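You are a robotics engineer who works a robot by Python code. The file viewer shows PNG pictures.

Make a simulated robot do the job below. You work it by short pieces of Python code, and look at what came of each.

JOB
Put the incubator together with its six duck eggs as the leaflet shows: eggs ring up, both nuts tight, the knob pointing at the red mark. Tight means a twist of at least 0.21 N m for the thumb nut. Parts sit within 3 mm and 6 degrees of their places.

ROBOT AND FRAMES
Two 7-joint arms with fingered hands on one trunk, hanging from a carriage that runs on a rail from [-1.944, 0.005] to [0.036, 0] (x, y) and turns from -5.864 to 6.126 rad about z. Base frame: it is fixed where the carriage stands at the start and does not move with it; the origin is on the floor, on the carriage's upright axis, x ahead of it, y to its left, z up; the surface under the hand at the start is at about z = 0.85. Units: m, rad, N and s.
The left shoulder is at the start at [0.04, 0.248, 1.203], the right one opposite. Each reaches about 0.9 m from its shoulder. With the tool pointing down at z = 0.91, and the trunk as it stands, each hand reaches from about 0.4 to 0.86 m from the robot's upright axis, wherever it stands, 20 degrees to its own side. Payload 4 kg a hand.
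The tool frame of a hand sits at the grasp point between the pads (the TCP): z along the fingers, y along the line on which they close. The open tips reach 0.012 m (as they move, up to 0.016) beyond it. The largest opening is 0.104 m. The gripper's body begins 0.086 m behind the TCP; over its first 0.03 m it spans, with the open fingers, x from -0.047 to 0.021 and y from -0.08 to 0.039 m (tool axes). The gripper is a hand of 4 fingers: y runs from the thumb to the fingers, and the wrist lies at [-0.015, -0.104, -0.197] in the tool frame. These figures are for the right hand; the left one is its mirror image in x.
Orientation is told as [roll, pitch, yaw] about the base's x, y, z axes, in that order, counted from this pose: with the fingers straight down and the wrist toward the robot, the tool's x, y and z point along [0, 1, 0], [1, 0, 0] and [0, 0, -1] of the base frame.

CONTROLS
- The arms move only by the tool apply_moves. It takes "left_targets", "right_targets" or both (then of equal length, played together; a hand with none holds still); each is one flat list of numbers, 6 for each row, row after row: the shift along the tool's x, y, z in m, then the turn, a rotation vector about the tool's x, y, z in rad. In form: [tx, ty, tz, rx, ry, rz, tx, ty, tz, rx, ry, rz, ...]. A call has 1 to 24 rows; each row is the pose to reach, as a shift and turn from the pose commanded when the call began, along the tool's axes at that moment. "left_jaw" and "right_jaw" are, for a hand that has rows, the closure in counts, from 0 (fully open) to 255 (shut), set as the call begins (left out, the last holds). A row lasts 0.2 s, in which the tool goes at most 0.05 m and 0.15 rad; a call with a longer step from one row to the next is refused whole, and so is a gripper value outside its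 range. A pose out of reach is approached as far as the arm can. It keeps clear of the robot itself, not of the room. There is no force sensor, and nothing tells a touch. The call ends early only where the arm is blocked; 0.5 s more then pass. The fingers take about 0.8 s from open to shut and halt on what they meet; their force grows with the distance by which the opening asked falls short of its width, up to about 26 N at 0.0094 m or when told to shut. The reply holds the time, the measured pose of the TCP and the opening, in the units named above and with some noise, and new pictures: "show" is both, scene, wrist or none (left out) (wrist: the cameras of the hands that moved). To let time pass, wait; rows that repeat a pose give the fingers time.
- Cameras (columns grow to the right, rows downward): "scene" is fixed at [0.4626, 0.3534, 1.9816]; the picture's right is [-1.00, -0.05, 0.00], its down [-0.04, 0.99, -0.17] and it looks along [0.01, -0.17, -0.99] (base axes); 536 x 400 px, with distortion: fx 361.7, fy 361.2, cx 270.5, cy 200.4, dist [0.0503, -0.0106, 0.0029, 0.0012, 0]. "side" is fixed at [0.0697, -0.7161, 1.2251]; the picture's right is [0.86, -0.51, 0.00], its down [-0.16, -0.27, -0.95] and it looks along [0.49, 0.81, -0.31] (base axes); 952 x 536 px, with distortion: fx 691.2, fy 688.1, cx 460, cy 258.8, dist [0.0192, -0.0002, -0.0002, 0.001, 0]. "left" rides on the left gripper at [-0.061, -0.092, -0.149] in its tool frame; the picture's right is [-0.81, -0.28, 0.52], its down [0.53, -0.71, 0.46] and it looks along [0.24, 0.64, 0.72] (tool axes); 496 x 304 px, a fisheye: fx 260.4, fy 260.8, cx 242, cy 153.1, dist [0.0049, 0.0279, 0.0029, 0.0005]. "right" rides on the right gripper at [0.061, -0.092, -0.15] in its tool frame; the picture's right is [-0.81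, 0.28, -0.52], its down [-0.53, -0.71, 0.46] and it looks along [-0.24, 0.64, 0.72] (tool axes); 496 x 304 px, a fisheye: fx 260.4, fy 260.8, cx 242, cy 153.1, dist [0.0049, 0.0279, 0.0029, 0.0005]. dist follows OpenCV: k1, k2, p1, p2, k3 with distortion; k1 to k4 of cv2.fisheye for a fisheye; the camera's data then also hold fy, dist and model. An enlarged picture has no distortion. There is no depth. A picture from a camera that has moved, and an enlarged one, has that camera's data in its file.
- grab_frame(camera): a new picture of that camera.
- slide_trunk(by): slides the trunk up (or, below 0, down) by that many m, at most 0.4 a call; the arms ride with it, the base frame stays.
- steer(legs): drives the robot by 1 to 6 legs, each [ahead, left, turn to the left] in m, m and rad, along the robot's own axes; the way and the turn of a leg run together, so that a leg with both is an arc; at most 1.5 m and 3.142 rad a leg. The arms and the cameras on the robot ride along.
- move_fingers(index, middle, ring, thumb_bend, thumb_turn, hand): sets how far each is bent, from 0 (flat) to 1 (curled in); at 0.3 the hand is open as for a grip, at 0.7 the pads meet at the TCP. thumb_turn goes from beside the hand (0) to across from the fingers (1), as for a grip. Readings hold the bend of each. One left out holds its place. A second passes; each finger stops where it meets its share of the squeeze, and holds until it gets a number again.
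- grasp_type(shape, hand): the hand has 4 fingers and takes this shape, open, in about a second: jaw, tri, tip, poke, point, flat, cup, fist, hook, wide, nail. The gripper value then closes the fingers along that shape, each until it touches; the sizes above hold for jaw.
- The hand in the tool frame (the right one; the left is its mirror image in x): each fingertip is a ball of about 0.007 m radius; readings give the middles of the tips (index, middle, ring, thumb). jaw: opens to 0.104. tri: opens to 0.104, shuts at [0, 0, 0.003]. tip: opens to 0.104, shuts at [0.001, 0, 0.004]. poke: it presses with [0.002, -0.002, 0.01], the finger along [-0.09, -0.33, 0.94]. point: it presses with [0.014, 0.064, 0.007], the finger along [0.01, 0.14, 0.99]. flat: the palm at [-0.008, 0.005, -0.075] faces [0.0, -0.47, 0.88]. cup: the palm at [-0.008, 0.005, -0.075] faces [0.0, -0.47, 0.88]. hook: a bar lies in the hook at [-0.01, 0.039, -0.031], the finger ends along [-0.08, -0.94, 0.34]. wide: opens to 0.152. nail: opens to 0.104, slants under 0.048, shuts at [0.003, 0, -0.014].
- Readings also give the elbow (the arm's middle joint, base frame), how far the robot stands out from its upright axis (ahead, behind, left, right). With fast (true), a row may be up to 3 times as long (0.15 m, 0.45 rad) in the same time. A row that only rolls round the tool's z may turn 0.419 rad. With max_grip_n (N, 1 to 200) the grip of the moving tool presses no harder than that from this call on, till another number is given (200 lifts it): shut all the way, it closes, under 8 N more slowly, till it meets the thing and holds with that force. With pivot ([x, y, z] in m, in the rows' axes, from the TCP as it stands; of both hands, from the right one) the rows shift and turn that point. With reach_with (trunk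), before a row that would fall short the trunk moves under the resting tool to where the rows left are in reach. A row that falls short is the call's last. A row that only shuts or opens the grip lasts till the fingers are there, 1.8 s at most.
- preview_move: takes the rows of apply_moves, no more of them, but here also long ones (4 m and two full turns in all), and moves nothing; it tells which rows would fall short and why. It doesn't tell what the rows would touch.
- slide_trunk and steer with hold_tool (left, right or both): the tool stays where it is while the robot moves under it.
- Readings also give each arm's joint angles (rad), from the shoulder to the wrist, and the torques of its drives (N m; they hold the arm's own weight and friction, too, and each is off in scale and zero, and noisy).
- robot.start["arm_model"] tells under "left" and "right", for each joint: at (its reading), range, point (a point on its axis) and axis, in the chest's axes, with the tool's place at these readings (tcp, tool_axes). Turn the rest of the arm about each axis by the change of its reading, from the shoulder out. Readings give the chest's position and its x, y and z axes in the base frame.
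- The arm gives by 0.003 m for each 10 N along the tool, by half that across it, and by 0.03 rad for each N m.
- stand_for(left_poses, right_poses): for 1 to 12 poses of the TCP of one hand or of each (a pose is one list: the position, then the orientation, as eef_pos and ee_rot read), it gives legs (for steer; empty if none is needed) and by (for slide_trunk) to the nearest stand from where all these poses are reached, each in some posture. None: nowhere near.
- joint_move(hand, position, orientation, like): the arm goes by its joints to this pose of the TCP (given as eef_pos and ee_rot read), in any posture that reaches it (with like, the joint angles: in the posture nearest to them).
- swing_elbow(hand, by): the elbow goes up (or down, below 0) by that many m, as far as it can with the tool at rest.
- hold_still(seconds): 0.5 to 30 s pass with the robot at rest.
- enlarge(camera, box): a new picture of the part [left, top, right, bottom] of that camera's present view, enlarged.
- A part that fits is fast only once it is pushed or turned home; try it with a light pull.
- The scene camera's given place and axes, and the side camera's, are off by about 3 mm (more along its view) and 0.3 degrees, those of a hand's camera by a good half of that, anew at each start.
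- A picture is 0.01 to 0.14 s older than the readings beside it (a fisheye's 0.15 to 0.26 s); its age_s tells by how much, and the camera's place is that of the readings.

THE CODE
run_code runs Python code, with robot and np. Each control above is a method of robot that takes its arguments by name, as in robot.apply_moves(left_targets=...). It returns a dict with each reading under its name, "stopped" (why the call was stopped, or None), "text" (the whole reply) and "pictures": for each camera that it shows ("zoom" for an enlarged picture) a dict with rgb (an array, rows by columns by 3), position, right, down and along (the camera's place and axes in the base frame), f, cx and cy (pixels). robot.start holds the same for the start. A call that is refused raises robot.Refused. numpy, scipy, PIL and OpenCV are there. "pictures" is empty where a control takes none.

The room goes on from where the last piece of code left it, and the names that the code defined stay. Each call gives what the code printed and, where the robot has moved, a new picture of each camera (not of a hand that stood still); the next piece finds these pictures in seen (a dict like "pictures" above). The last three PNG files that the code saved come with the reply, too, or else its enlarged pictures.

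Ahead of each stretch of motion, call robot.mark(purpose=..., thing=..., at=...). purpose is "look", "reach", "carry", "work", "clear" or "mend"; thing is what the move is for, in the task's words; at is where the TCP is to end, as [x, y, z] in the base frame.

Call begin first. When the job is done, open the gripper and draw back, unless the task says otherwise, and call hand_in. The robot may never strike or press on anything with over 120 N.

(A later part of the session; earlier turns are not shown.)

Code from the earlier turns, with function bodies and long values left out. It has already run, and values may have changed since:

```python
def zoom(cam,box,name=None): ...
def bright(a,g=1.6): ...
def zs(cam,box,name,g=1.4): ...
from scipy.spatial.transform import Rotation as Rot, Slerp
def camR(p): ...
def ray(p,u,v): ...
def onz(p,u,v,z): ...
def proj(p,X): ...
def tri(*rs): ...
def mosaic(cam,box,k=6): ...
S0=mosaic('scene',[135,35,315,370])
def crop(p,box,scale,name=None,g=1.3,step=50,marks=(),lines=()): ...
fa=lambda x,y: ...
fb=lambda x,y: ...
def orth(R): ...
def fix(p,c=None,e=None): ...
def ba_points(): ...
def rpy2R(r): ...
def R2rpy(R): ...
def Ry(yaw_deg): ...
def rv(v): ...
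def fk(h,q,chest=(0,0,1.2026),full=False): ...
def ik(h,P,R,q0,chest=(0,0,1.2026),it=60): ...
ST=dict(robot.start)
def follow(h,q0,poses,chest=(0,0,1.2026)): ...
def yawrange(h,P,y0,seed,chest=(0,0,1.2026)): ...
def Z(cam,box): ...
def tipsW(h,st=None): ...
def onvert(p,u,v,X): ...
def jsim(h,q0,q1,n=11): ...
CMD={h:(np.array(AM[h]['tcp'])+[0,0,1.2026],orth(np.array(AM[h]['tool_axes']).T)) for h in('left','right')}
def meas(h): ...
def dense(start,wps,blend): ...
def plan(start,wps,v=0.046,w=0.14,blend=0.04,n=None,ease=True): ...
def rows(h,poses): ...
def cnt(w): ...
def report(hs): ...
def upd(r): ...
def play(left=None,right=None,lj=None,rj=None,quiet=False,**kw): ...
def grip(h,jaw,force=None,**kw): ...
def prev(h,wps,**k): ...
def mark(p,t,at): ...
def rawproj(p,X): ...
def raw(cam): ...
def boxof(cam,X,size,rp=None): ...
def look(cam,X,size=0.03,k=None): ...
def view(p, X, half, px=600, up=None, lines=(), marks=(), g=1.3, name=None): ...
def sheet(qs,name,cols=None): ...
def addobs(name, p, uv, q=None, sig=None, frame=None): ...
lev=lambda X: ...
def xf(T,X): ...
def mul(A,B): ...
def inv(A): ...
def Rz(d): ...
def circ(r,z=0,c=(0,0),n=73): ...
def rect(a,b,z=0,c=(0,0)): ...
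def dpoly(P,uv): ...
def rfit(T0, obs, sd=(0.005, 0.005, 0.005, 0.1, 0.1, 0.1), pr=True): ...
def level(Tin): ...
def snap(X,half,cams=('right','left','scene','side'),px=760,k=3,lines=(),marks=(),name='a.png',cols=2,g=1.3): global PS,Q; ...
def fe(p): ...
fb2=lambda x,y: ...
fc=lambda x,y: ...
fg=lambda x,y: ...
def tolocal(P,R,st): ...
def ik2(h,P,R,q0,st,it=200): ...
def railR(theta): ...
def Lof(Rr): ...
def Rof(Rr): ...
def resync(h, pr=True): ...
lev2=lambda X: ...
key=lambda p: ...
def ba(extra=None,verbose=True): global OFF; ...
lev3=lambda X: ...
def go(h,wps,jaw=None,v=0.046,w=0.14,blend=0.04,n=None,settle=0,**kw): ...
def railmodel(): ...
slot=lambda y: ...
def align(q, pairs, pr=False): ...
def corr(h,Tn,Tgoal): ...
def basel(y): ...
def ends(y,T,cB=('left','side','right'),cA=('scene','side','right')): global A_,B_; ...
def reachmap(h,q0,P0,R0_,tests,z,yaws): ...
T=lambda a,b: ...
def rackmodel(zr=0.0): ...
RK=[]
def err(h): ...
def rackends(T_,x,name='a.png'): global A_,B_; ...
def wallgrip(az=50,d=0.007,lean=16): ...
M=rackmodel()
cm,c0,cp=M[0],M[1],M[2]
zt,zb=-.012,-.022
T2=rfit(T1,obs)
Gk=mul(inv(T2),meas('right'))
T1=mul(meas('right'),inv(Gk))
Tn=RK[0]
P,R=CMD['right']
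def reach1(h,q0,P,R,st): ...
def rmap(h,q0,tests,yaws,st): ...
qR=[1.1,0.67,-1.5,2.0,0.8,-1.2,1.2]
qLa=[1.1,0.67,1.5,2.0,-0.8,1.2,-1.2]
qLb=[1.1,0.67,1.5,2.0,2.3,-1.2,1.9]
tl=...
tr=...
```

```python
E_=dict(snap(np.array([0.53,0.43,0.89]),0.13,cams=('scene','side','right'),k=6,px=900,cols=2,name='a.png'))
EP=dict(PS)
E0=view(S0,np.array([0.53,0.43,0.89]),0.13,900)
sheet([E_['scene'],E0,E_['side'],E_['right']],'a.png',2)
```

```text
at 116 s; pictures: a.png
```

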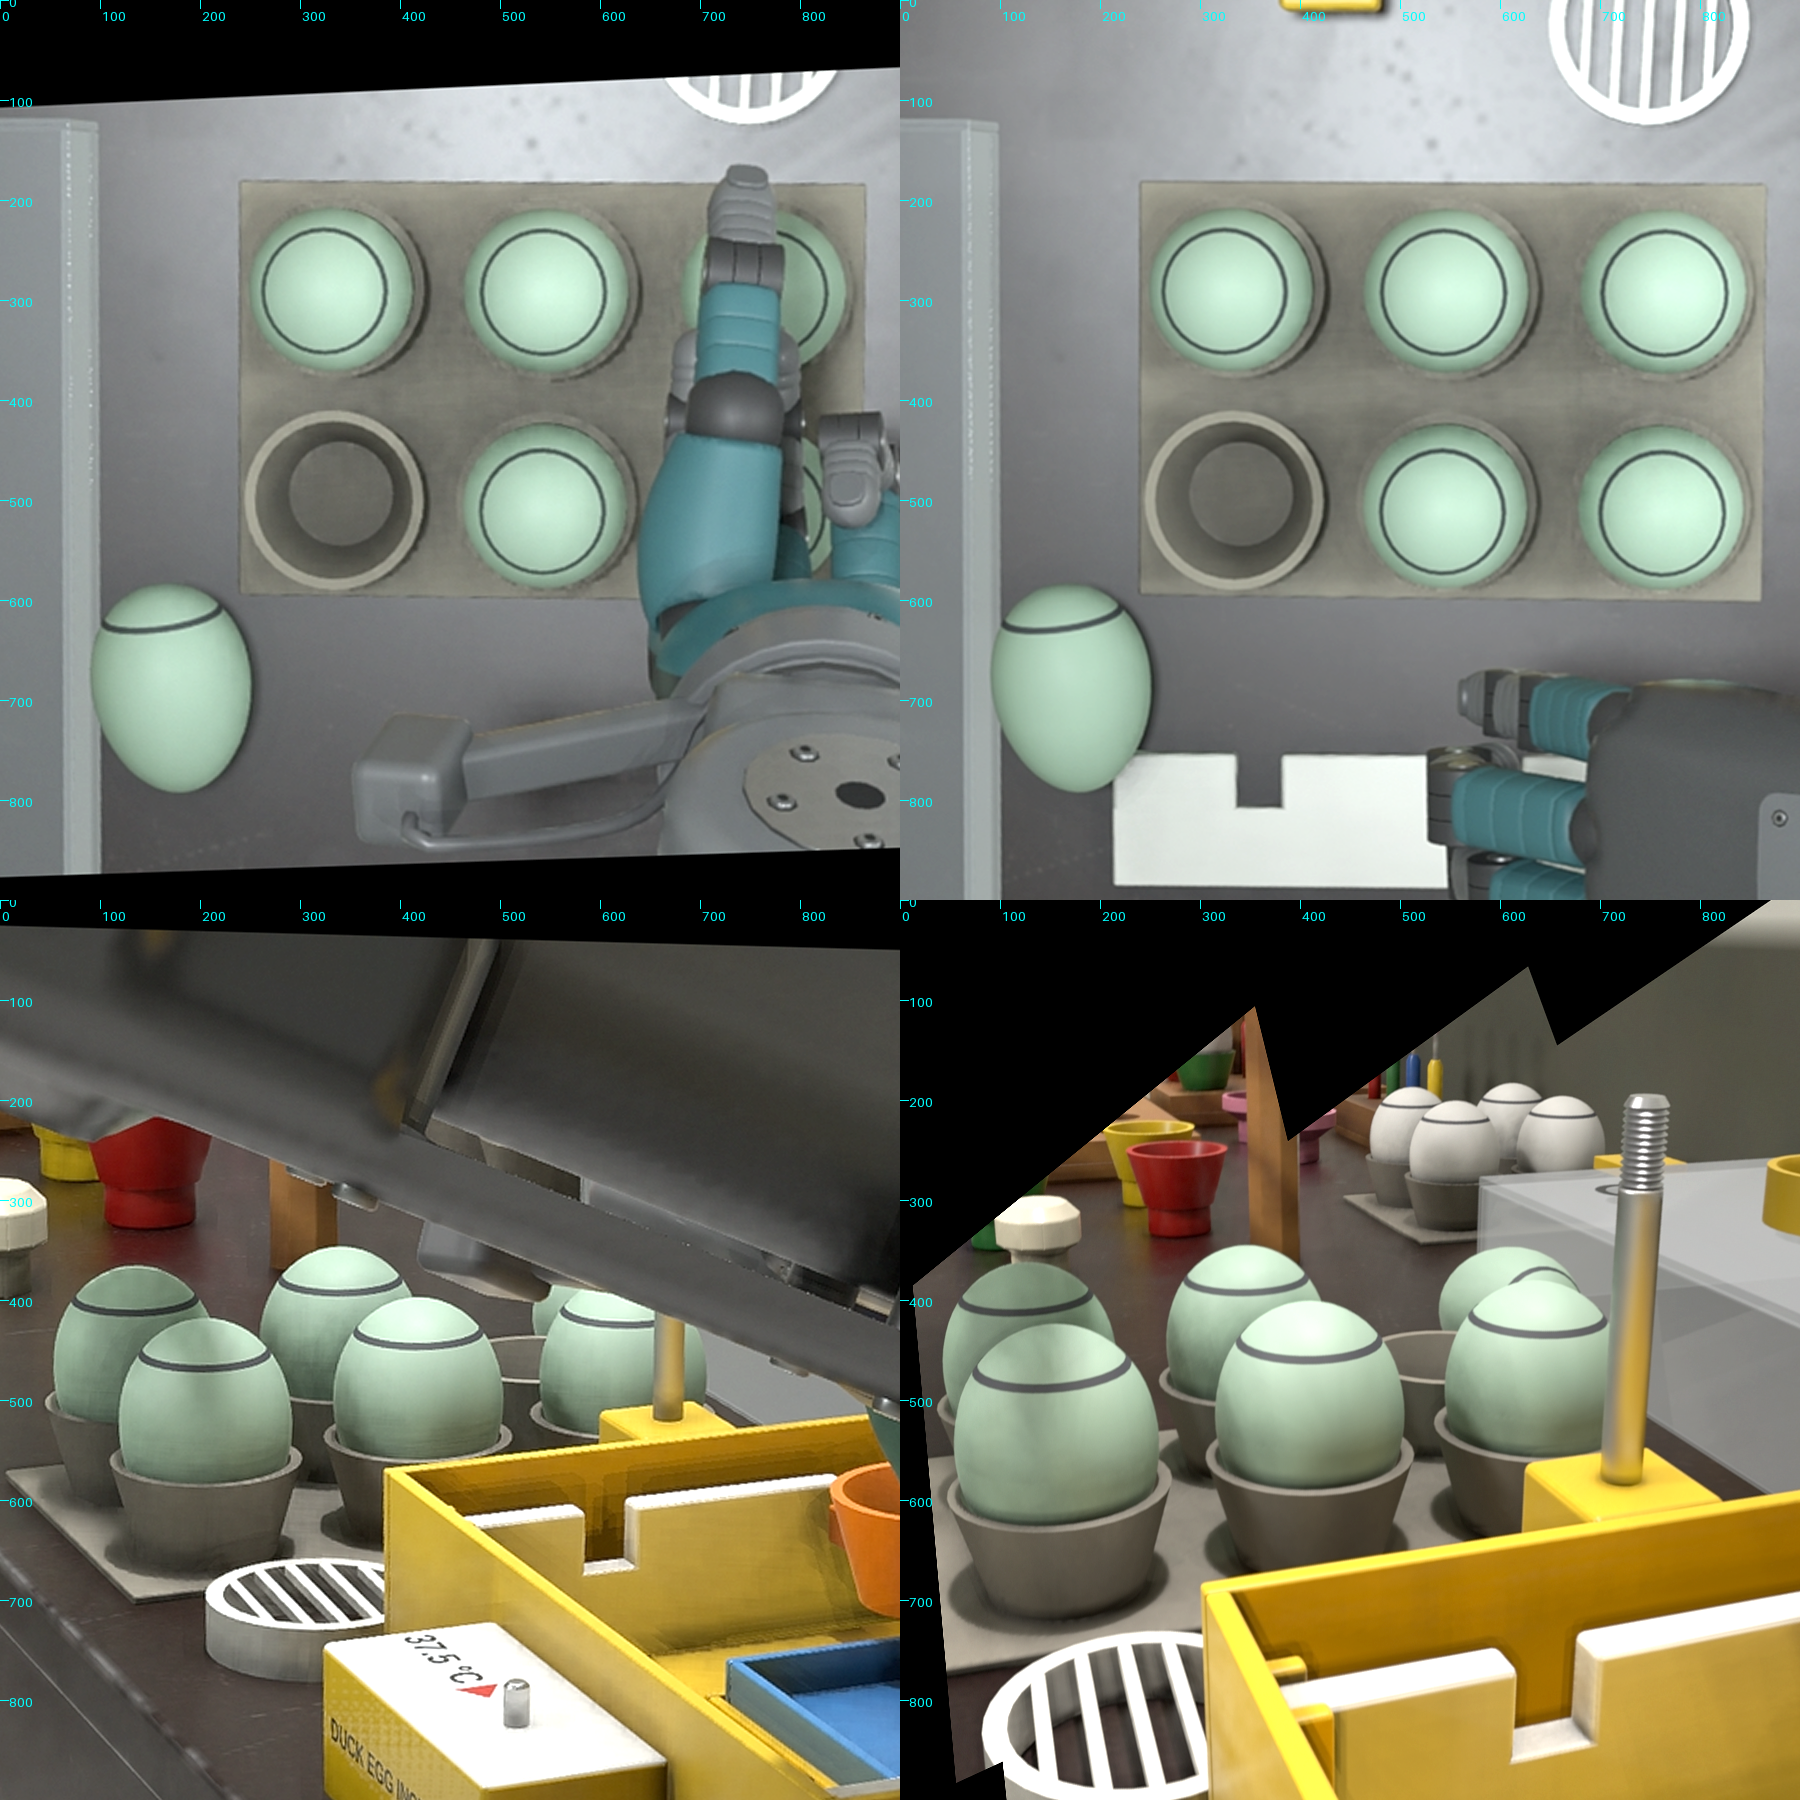

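```python
P,R=CMD['right']
mark('clear','egg rack',[0.53,0.10,1.02])
grip('right',cnt(0.015))
print(ST['right_fingertips'])
go('right',[(P-0.028*R[:,2],R),(np.array([0.525,0.085,1.02]),rpy2R(np.radians([0,-17,50])))],v=0.04,blend=0.02)
rackends((np.array([0.5711,0.15005,0.9035]),Rz(0.23)),0.571)
```

```text
MSG ["right joints allow a turn about the tool's z of: [1.571, -1.047]"]
right t 117.4 P [0.5573 0.1338 0.9018] rpy [  0.6 -22.3  41.1] err mm [ 0.7 -0.3 -0.6] deg [-0.09 -0.19  0.18] w 0.0165 q [1.096, 0.67, -1.511, 1.991, 0.194, -0.929, 1.227]
   tips [[0.0077, 0.0149, 0.0046], [-0.0094, 0.0159, 0.0044], [-0.0247, -0.0069, -0.0563], [0.0005, -0.016, 0.0034]] bend [0.64, 0.64, 0.96, 0.64, 1.0] tq [16.2, 0.87, 4.42, 4.51, -0.41, 0.56, 0.37]
[[0.0077, 0.0149, 0.0046], [-0.0094, 0.0159, 0.0044], [-0.0247, -0.0069, -0.0563], [0.0005, -0.016, 0.0034]]
MSG ["right joints allow a turn about the tool's z of: [2.094, -3.665]"]
right t 118.9 P [0.5255 0.0867 1.0203] rpy [ -0.1 -17.   49.8] err mm [0.5 1.7 0.3] deg [-0.1  -0.06 -0.19] w 0.0161 q [1.372, 0.874, -1.44, 2.222, 0.747, -0.962, 0.93]
   tips [[0.0077, 0.0149, 0.0046], [-0.0094, 0.0159, 0.0044], [-0.0247, -0.0069, -0.0563], [-0.0003, -0.0146, 0.0034]] bend [0.64, 0.64, 0.95, 0.64, 1.0] tq [15.55, 0.38, 4.68, 0.51, -0.22, 0.7, 0.41]
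at 119 s; pictures: scene, right, side, a.png
```

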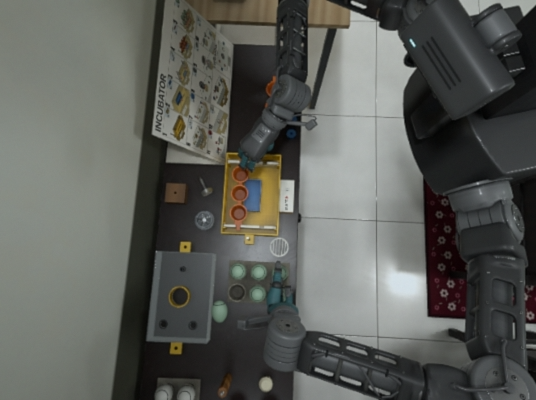

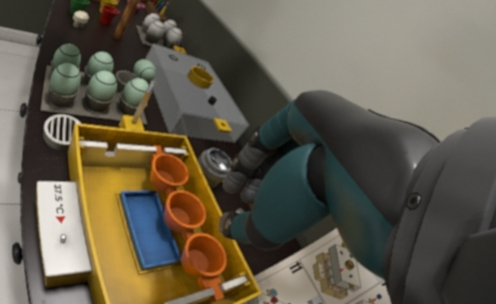

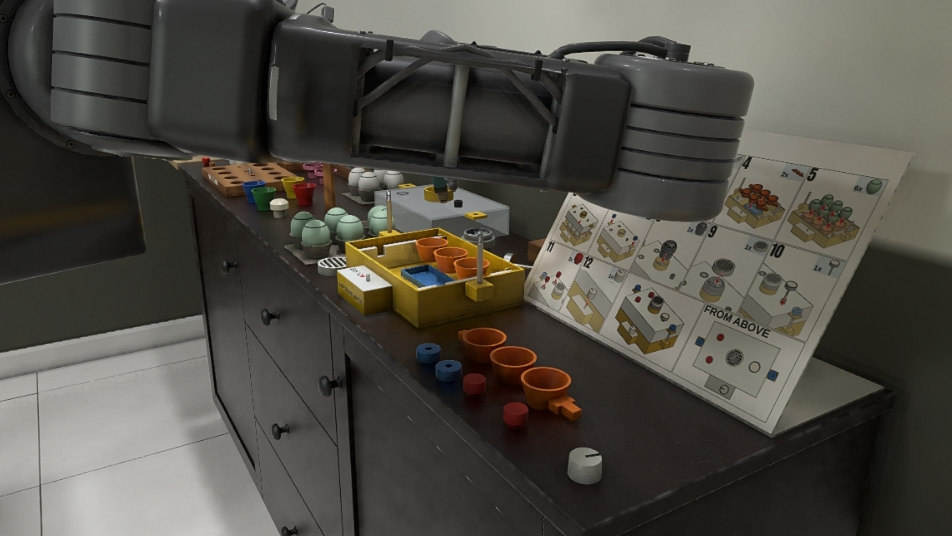

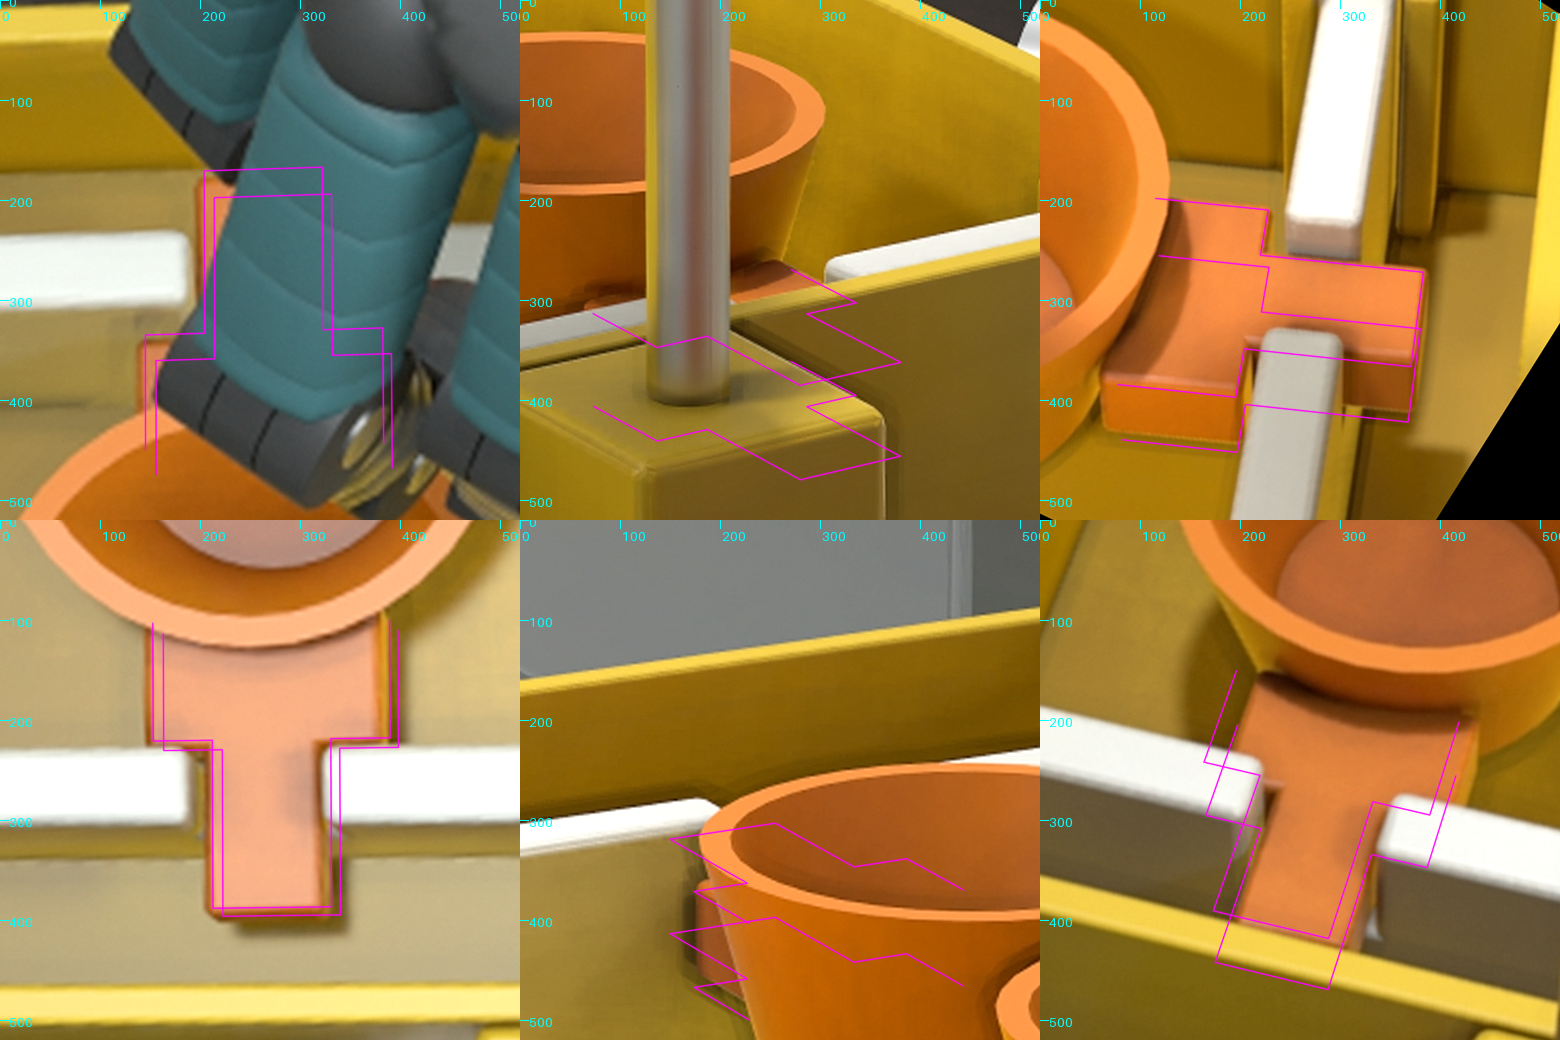

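```python
def chestT():
    return (np.array(ST['chest position'])*[1,1,0],np.array(ST['chest axes']).T)
C0=chestT(); print(C0,ST['robot x, y, heading'])
m0={h:meas(h) for h in CMD}
Hn=mul(Tn,wallgrip(az=45,d=0.008,lean=17))
mark('reach','egg rack',Hn[0])
r=robot.steer(legs=[[0,0,-0.254]]); upd(r); print(r['text'])
C1=chestT(); print(C1)
```

```text
(array([ 0.0315, -0.0001,  0.    ]), array([[ 0.9678, -0.2517,  0.    ],
       [ 0.2517,  0.9678,  0.    ],
       [ 0.    ,  0.    ,  1.    ]])) [0.032, 0.0031, 0.256]
time: 120.3
left_eef_pos: [0.5311, 0.263, 1.0805]
left_ee_rot: [0.007, 1.052, 1.328]
left_width: 0.0607
left_shape: tri
left_bend: [0.47, 0.46, 0.95, 0.46, 1.0]
left_fingertips: [[-0.0089, 0.0363, 0.0036], [0.0078, 0.0389, 0.0036], [0.0249, -0.0071, -0.0559], [-0.0003, -0.0383, 0.0024]]
left_joint angles: [-0.806, 2.126, 0.747, 1.676, 2.339, -1.333, 1.705]
left_joint torques: [13.38, 6.01, 8.1, -2.75, 0.35, 0.27, -0.05]
left_elbow: [0.2238, 0.5108, 1.3158]
right_eef_pos: [0.5311, -0.0391, 1.0204]
right_ee_rot: [-0.002, -0.297, 0.618]
right_width: 0.0161
right_shape: tri
right_bend: [0.64, 0.64, 0.95, 0.64, 1.0]
right_fingertips: [[0.0077, 0.0149, 0.0046], [-0.0094, 0.0159, 0.0044], [-0.0247, -0.0069, -0.0563], [-0.0003, -0.0146, 0.0034]]
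right_joint angles: [1.372, 0.873, -1.44, 2.22, 0.745, -0.962, 0.932]
right_joint torques: [15.44, -0.03, 5.05, 0.51, -0.29, 0.64, 0.32]
right_elbow: [0.3018, -0.478, 1.1625]
trunk travel left (down, up): [-0.325, 0.438]
robot x, y, heading: [0.0327, -0.0059, 0.001]
stands out: [0.602, 0.094, 0.593, 0.546]
chest position: [0.0314, 0.0002, 1.2029]
chest axes: [[1.0, 0.0022, 0.0], [-0.0022, 1.0, 0.0002], [0.0, -0.0002, 1.0]]
(array([0.0314, 0.0002, 0.    ]), array([[ 1.    , -0.0022,  0.    ],
       [ 0.0022,  1.    , -0.0002],
       [ 0.    ,  0.0002,  1.    ]]))
at 120 s; pictures: scene, right, left, side
```

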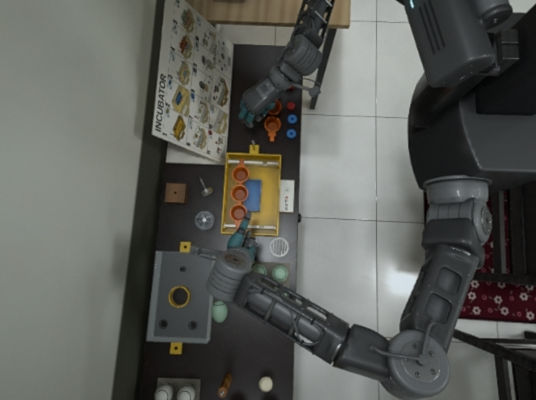

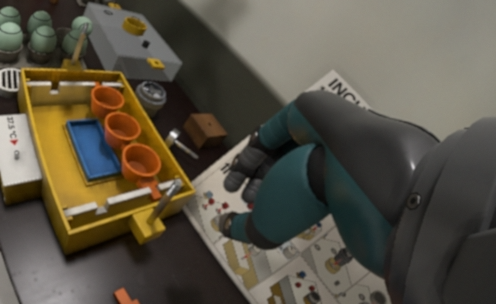

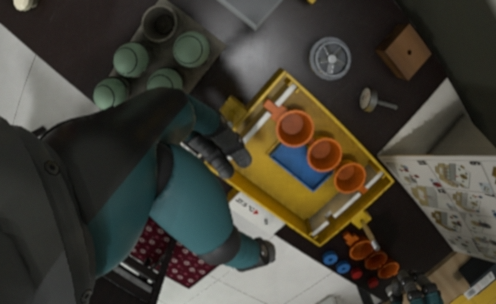

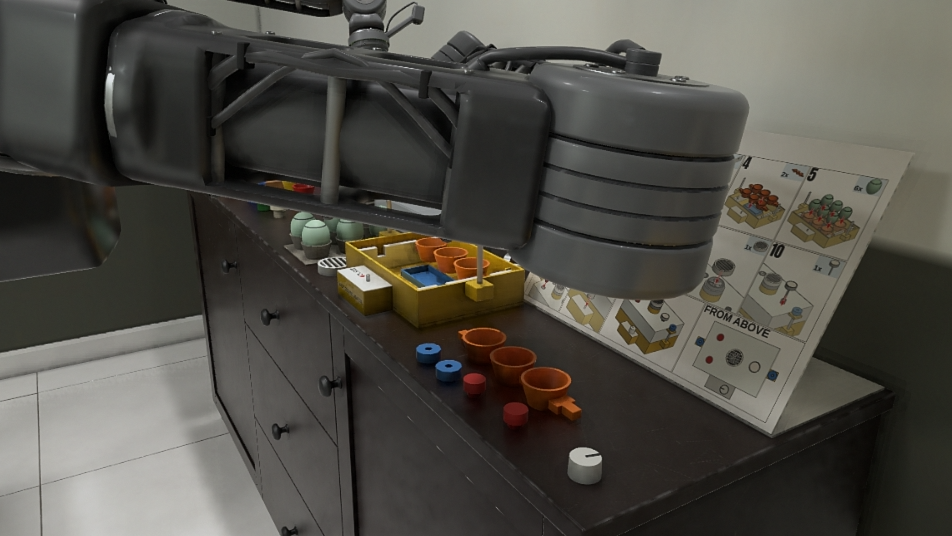

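```python
a0=np.degrees(np.arctan2(C0[1][1,0],C0[1][0,0])); a1=np.degrees(np.arctan2(C1[1][1,0],C1[1][0,0])); print(a0,a1)
D=mul((C1[0],Rz(a1)),inv((C0[0],Rz(a0))))
for h in CMD: CMD[h]=mul(D,CMD[h])
STAND=[0.0314,0.0002,a1,1.2029]
report(['left','right']); resync('left'); resync('right')
pre=(Hn[0]-0.022*Hn[1][:,2],Hn[1])
wps=[(pre[0]-0.04*Hn[1][:,2],Hn[1]),pre]
prev('right',wps+[Hn])
```

```text
14.57820877298078 0.1260505115675516
left t 120.3 P [0.5311 0.263  1.0805] rpy [ 0.4 60.3 76.1] err mm [-0.4 -0.8  0.5] deg [-0.22  0.26  0.19] w 0.0607 q [-0.806, 2.126, 0.747, 1.676, 2.339, -1.333, 1.705]
   tips [[-0.0089, 0.0363, 0.0036], [0.0078, 0.0389, 0.0036], [0.0249, -0.0071, -0.0559], [-0.0003, -0.0383, 0.0024]] bend [0.47, 0.46, 0.95, 0.46, 1.0] tq [13.38, 6.01, 8.1, -2.75, 0.35, 0.27, -0.05]
right t 120.3 P [ 0.5311 -0.0391  1.0204] rpy [ -0.1 -17.   35.4] err mm [0.6 1.5 0.4] deg [-0.08 -0.08 -0.17] w 0.0161 q [1.372, 0.873, -1.44, 2.22, 0.745, -0.962, 0.932]
   tips [[0.0077, 0.0149, 0.0046], [-0.0094, 0.0159, 0.0044], [-0.0247, -0.0069, -0.0563], [-0.0003, -0.0146, 0.0034]] bend [0.64, 0.64, 0.95, 0.64, 1.0] tq [15.44, -0.03, 5.05, 0.51, -0.29, 0.64, 0.32]
left cmd-meas [-0.3 -0.  -0. ]
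right cmd-meas [ 0.4 -0.4  0.2]
7 every row is in reach
right fingertips at the last pose, as now bent (base frame): [[0.472, -0.143, 0.875], [0.484, -0.155, 0.875], [0.468, -0.194, 0.926], [0.457, -0.169, 0.867]]
at 120 s; pictures: scene, side
```

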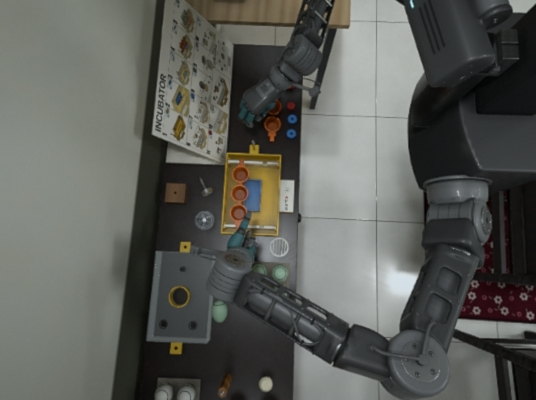

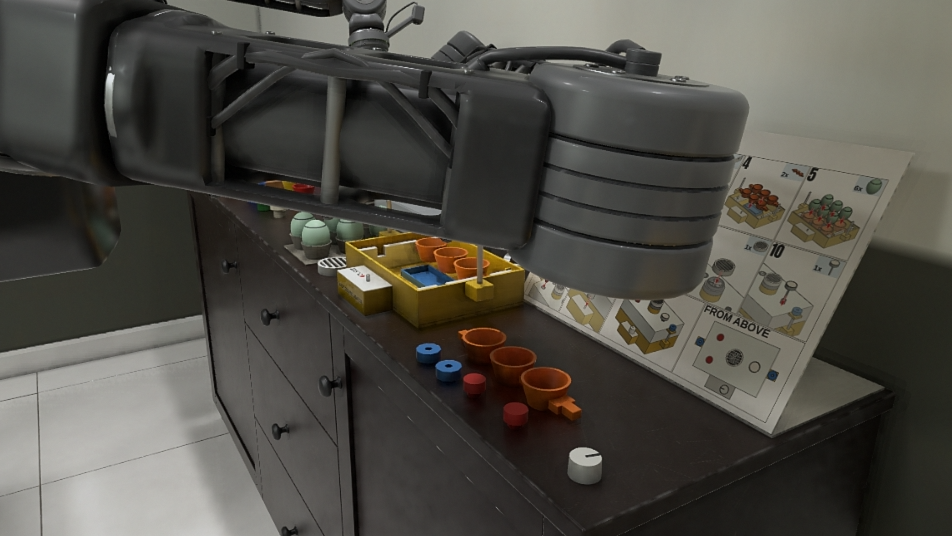

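```python
Hn=mul(Tn,wallgrip(az=42,d=0.0075,lean=20))
pre=(Hn[0]-0.018*Hn[1][:,2],Hn[1])
mark('reach','egg rack',Hn[0])
go('right',[(pre[0]-0.04*Hn[1][:,2],Hn[1]),pre],v=0.042,settle=1)
L=[xf(Tn,m) for m in M]
snap(Tn[0],0.07,cams=('right','scene','side'),k=3,px=600,lines=L,cols=3,marks=[w for w in tipsW('right')[[0,1,3]]])
```

```text
MSG ["right joints allow a turn about the tool's z of: [2.269, 0.0]"]
right t 122.3 P [ 0.4587 -0.1657  0.8899] rpy [ -0.1 -20.   41.9] err mm [-1.5 -1.4 -1.2] deg [-0.04 -0.03 -0.05] w 0.0161 q [1.005, 1.365, -1.541, 2.342, 0.391, -0.405, 0.85]
   tips [[0.0077, 0.0149, 0.0046], [-0.0094, 0.0159, 0.0044], [-0.0247, -0.0069, -0.0563], [-0.0003, -0.0146, 0.0034]] bend [0.64, 0.64, 0.95, 0.64, 1.0] tq [9.54, 4.0, 3.63, 4.1, 0.08, 0.8, 0.28]
at 122 s; pictures: scene, right, side, a.png
```

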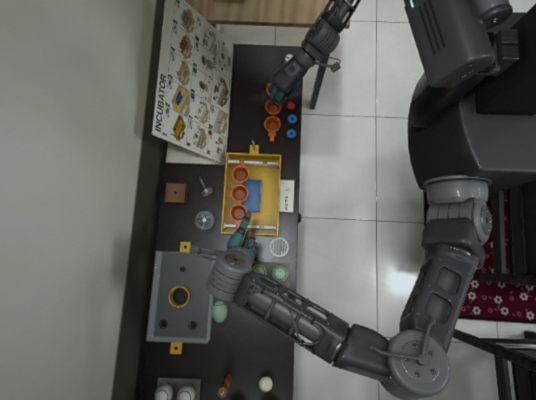

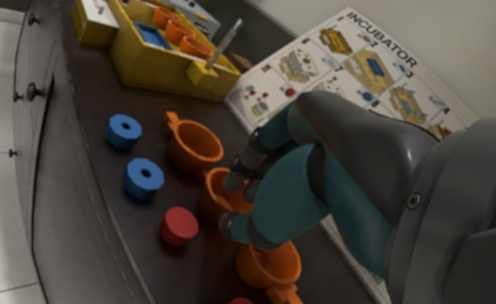

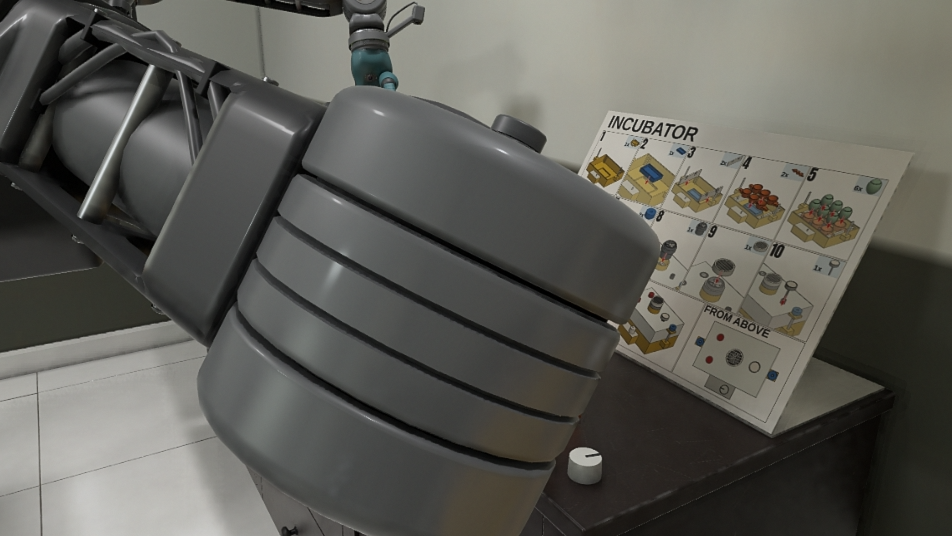

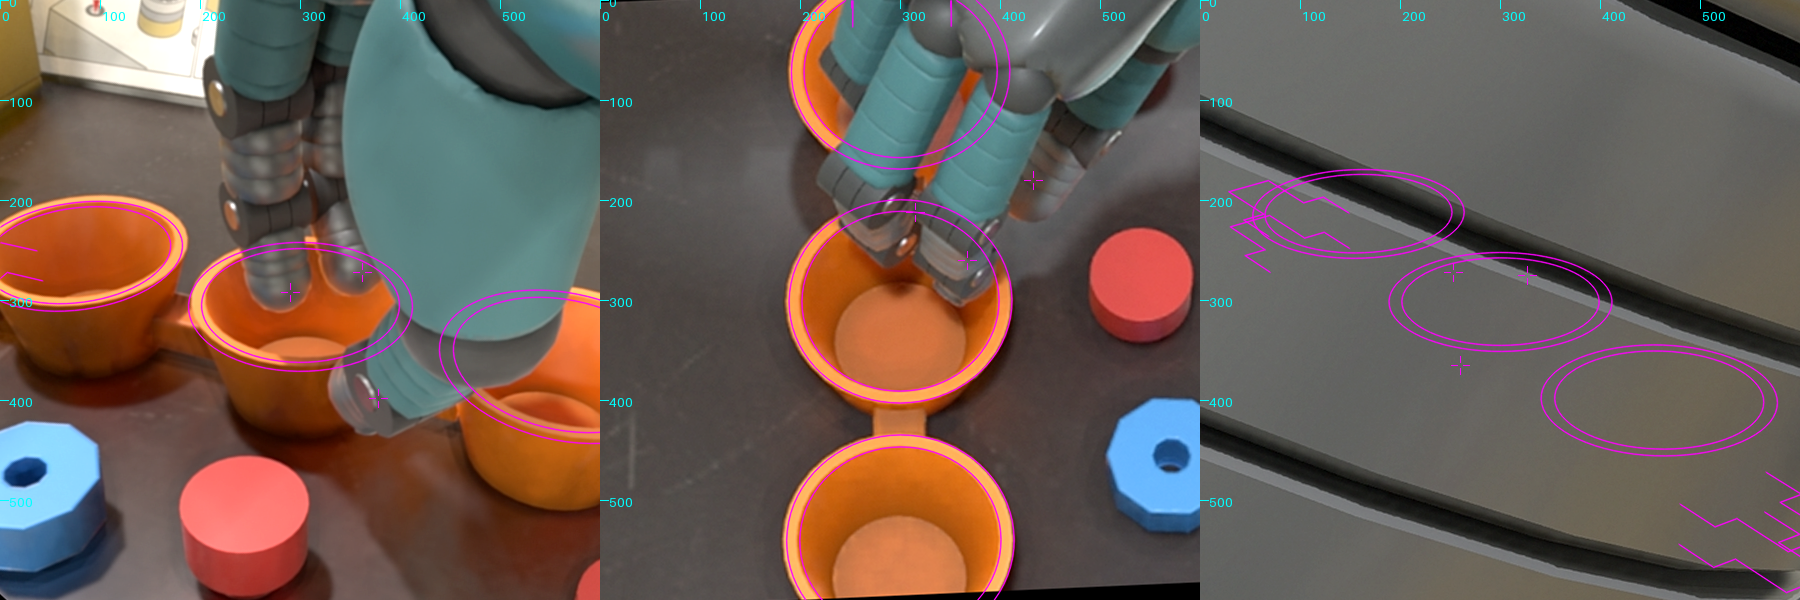

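```python
R5=mosaic('right',[80,95,230,270],6)
go('right',[(Hn[0]+[0,0.0005,0.0008],Hn[1])],v=0.015,quiet=True)
print(meas('right')[0]-Hn[0])
play(right=[CMD['right']]*4,rj=255,max_grip_n=15)
mark('carry','egg rack',[0.484,0.135,0.902])
P,R=CMD['right']
go('right',[(P+[0,0,0.03],R)],v=0.014,settle=1)
snap(Tn[0]+[0,0,0.03],0.12,cams=('right','scene','left'),k=3,px=640,cols=3,name='b.png')
```

```text
MSG ["right joints allow a turn about the tool's z of: [2.269, -0.175]"]
[ 0.0008  0.0004 -0.0003]
MSG ["right joints allow a turn about the tool's z of: [2.269, -0.175]"]
right t 124.7 P [ 0.4659 -0.1594  0.8741] rpy [ -0.1 -20.   41.9] err mm [ 1.1  0.3 -0.9] deg [-0.04 -0.03 -0.05] w 0.0011 q [0.963, 1.319, -1.532, 2.297, 0.326, -0.4, 0.887]
   tips [[0.0078, 0.0056, 0.002], [-0.0082, 0.006, 0.0046], [-0.0257, -0.0068, -0.0627], [0.0002, -0.008, 0.0032]] bend [0.7, 0.7, 1.0, 0.69, 1.0] tq [9.69, 4.45, 3.35, 4.8, 0.04, 0.85, 0.3]
MSG ["right joints allow a turn about the tool's z of: [2.269, 0.0]"]
right t 125.9 P [ 0.4664 -0.1598  0.9052] rpy [ -0.1 -20.   41.9] err mm [ 1.6 -0.1  0.2] deg [-0.04 -0.03 -0.05] w 0.0001 q [1.1, 1.353, -1.588, 2.347, 0.461, -0.429, 0.826]
   tips [[0.0081, 0.0054, 0.0034], [-0.0102, 0.0056, 0.0045], [-0.0258, -0.0045, -0.066], [0.0002, -0.008, 0.0032]] bend [0.7, 0.7, 1.0, 0.69, 1.0] tq [8.8, 3.5, 3.69, 3.78, 0.06, 1.05, 0.38]
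at 126 s; pictures: scene, right, side, b.png
```

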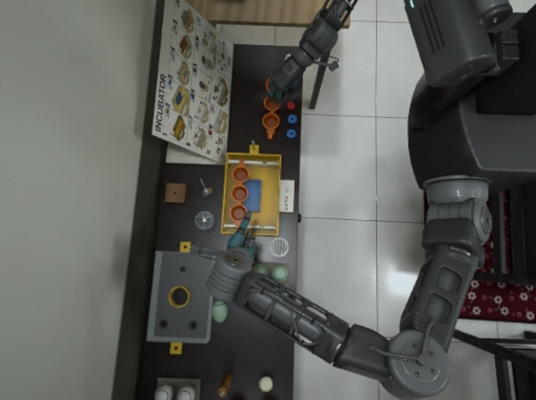

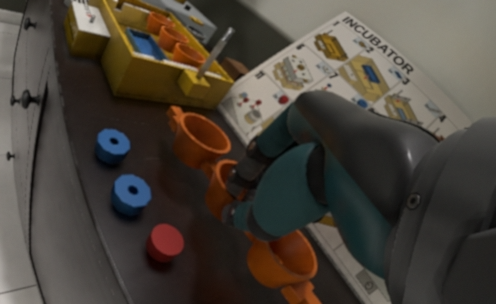

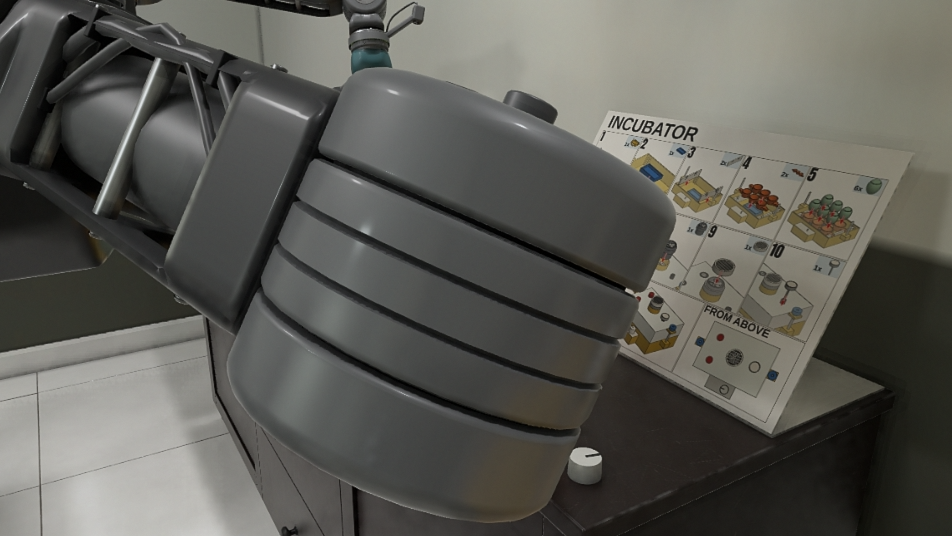

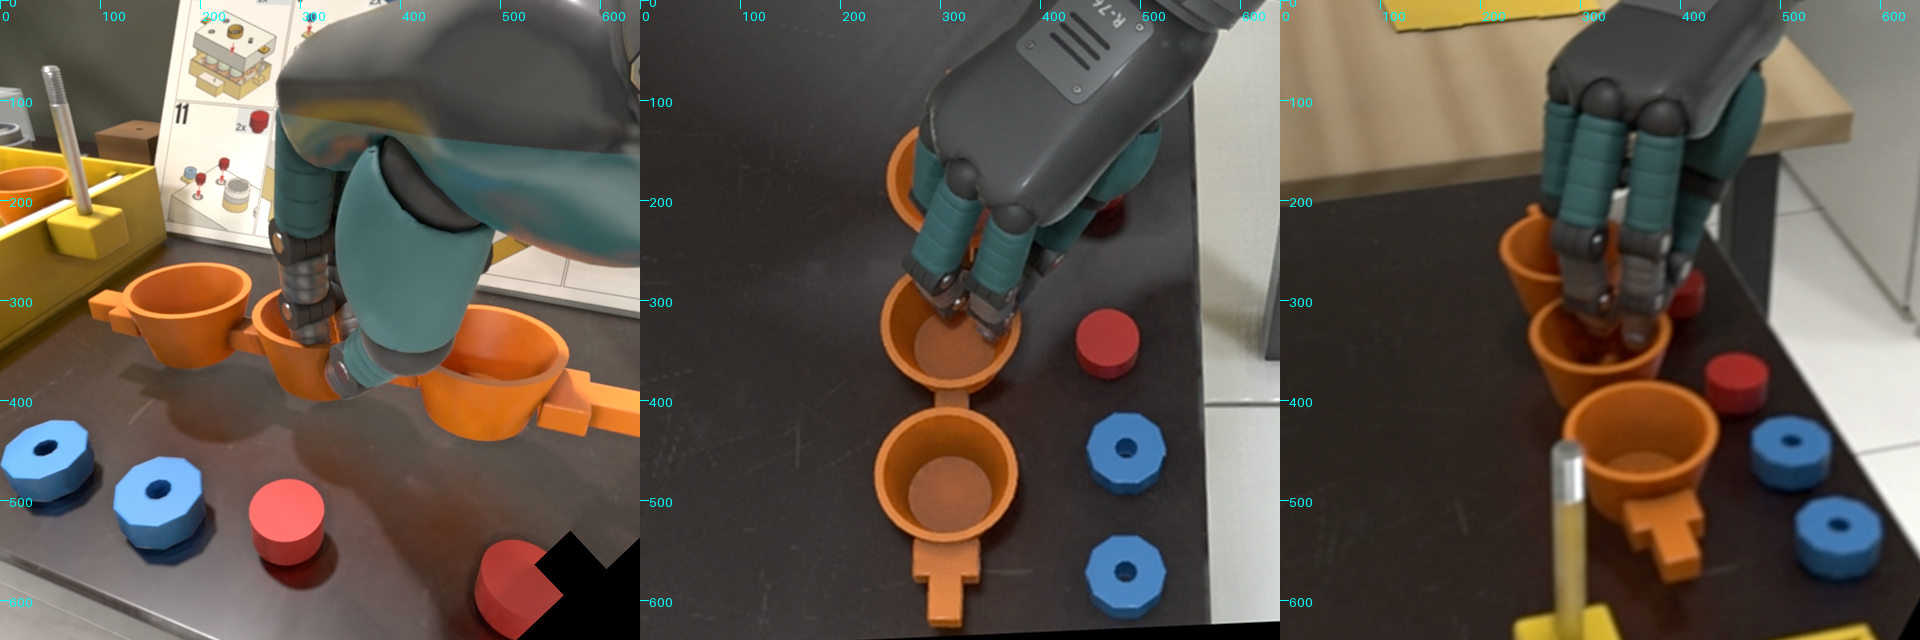

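```python
obs=[(Q['scene'],p,cp) for p in[(234,473),(378,473),(306,406),(306,542)]]+[(Q['scene'],p,c0) for p in[(240,325),(381,325),(310,390)]]+[(Q['scene'],(246,178),cm)]
obs+=[(Q['scene'],(288,624),(.006,.112,zt)),(Q['scene'],(321,624),(-.006,.112,zt))]
obs+=[(Q['right'],p,cp) for p in[(122,300),(252,285),(195,262),(180,321)]]+[(Q['right'],p,cm) for p in[(569,355),(505,385),(480,306)]]+[(Q['right'],(590,404),(-.012,-.095,zt))]
T1=rfit((Tn[0]+[0.003,0,0.03],Rz(-2)),obs)
L=[xf(T1,m) for m in M]
snap(T1[0],0.12,cams=('right','scene','left'),k=3,px=640,cols=3,name='b.png',lines=L)
Gk=mul(inv(T1),meas('right'))
Tgoal=(np.array([0.4991,0.15005,0.925]),Rz(0.23))
Hg=mul(Tgoal,Gk); print(Hg[0],np.degrees(R2rpy(Hg[1])))
wps=[(np.array([0.468,-0.155,0.965]),Hg[1]),(np.array([0.47,0.03,0.965]),Hg[1]),(np.array([Hg[0][0],Hg[0][1],0.965]),Hg[1]),Hg]
prev('right',wps,v=0.04)
```

```text
fit [ 0.4847 -0.1442  0.9085] rot [-3.4  1.9 -1.5] res mm [ 0.6  0.5  0.7 -0.   0.3  0.6  0.9 -0.  -0.1 -1.5 -0.1 -1.4  0.2  1.   1.5 -0.2  1.7  0.7 -1.4 -0.4  1.4]
[0.4815 0.1342 0.9202] [  1.2064 -23.7364  43.1627]
11 every row is in reach
right fingertips at the last pose, as now bent (base frame): [[0.483, 0.146, 0.919], [0.495, 0.133, 0.919], [0.48, 0.095, 0.979], [0.479, 0.131, 0.914]]
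at 126 s; pictures: scene, side, b.png
```

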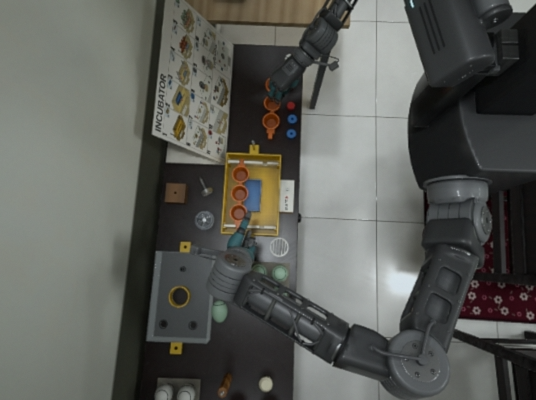

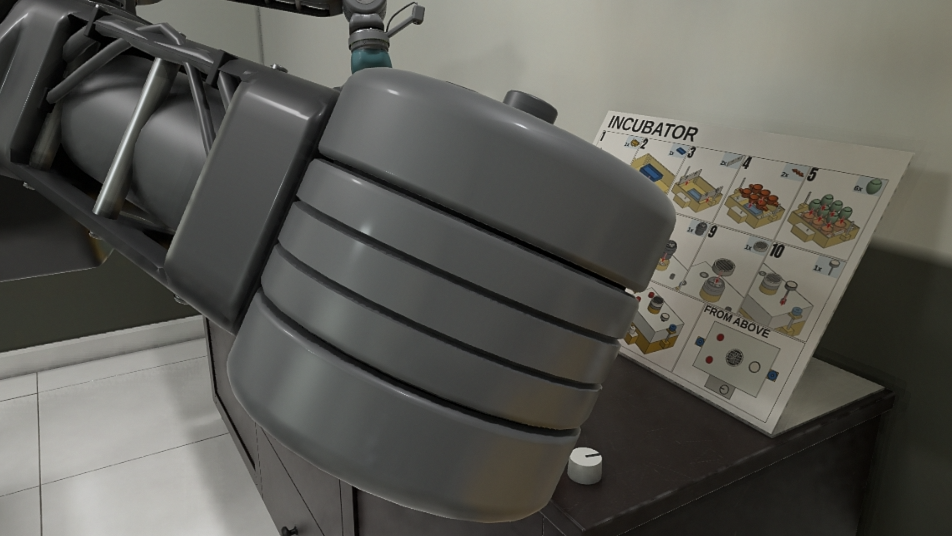

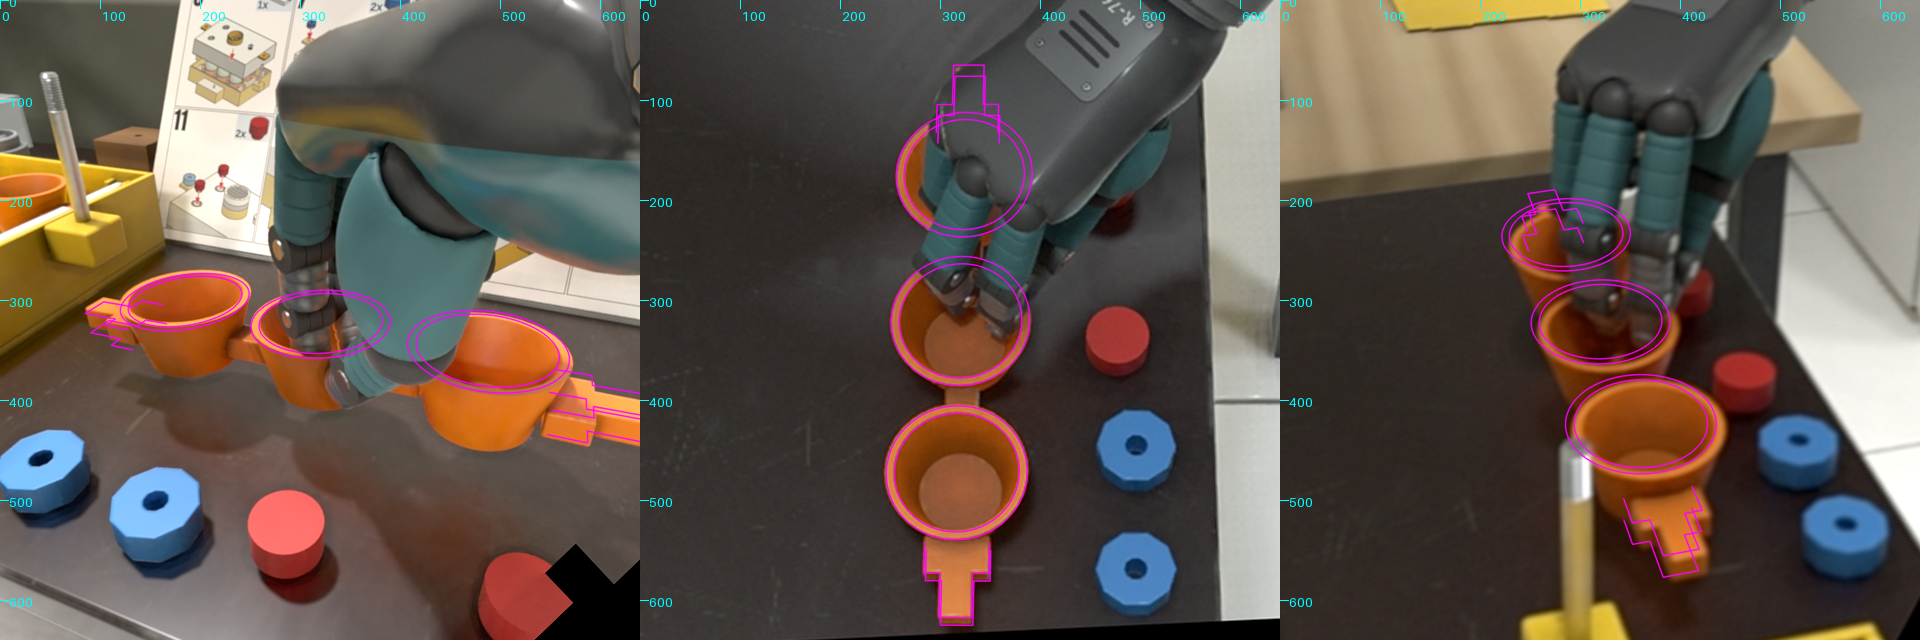

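```python
wps[-1]=(Hg[0]+[0,0,0.003],Hg[1])
go('right',wps,v=0.04,blend=0.04,settle=2)
T1=mul(meas('right'),inv(Gk)); print(T1[0])
rackends(T1,0.499)
```

```text
MSG ["right joints allow a turn about the tool's z of: [1.571, -4.712]"]
right t 128.5 P [0.4852 0.1386 0.9249] rpy [  1.1 -23.6  43.1] err mm [3.7 4.4 1.7] deg [-0.13  0.06 -0.1 ] w 0.0002 q [1.093, 0.403, -1.536, 2.007, 0.216, -0.96, 1.119]
   tips [[0.009, 0.0047, 0.0043], [-0.0089, 0.0068, 0.0042], [-0.0258, -0.0045, -0.066], [0.0002, -0.008, 0.0032]] bend [0.7, 0.7, 1.0, 0.69, 1.0] tq [15.48, -0.92, 4.4, 5.75, -0.36, 0.8, 0.4]
[0.5029 0.1544 0.9297]
at 129 s; pictures: scene, right, side, a.png
```

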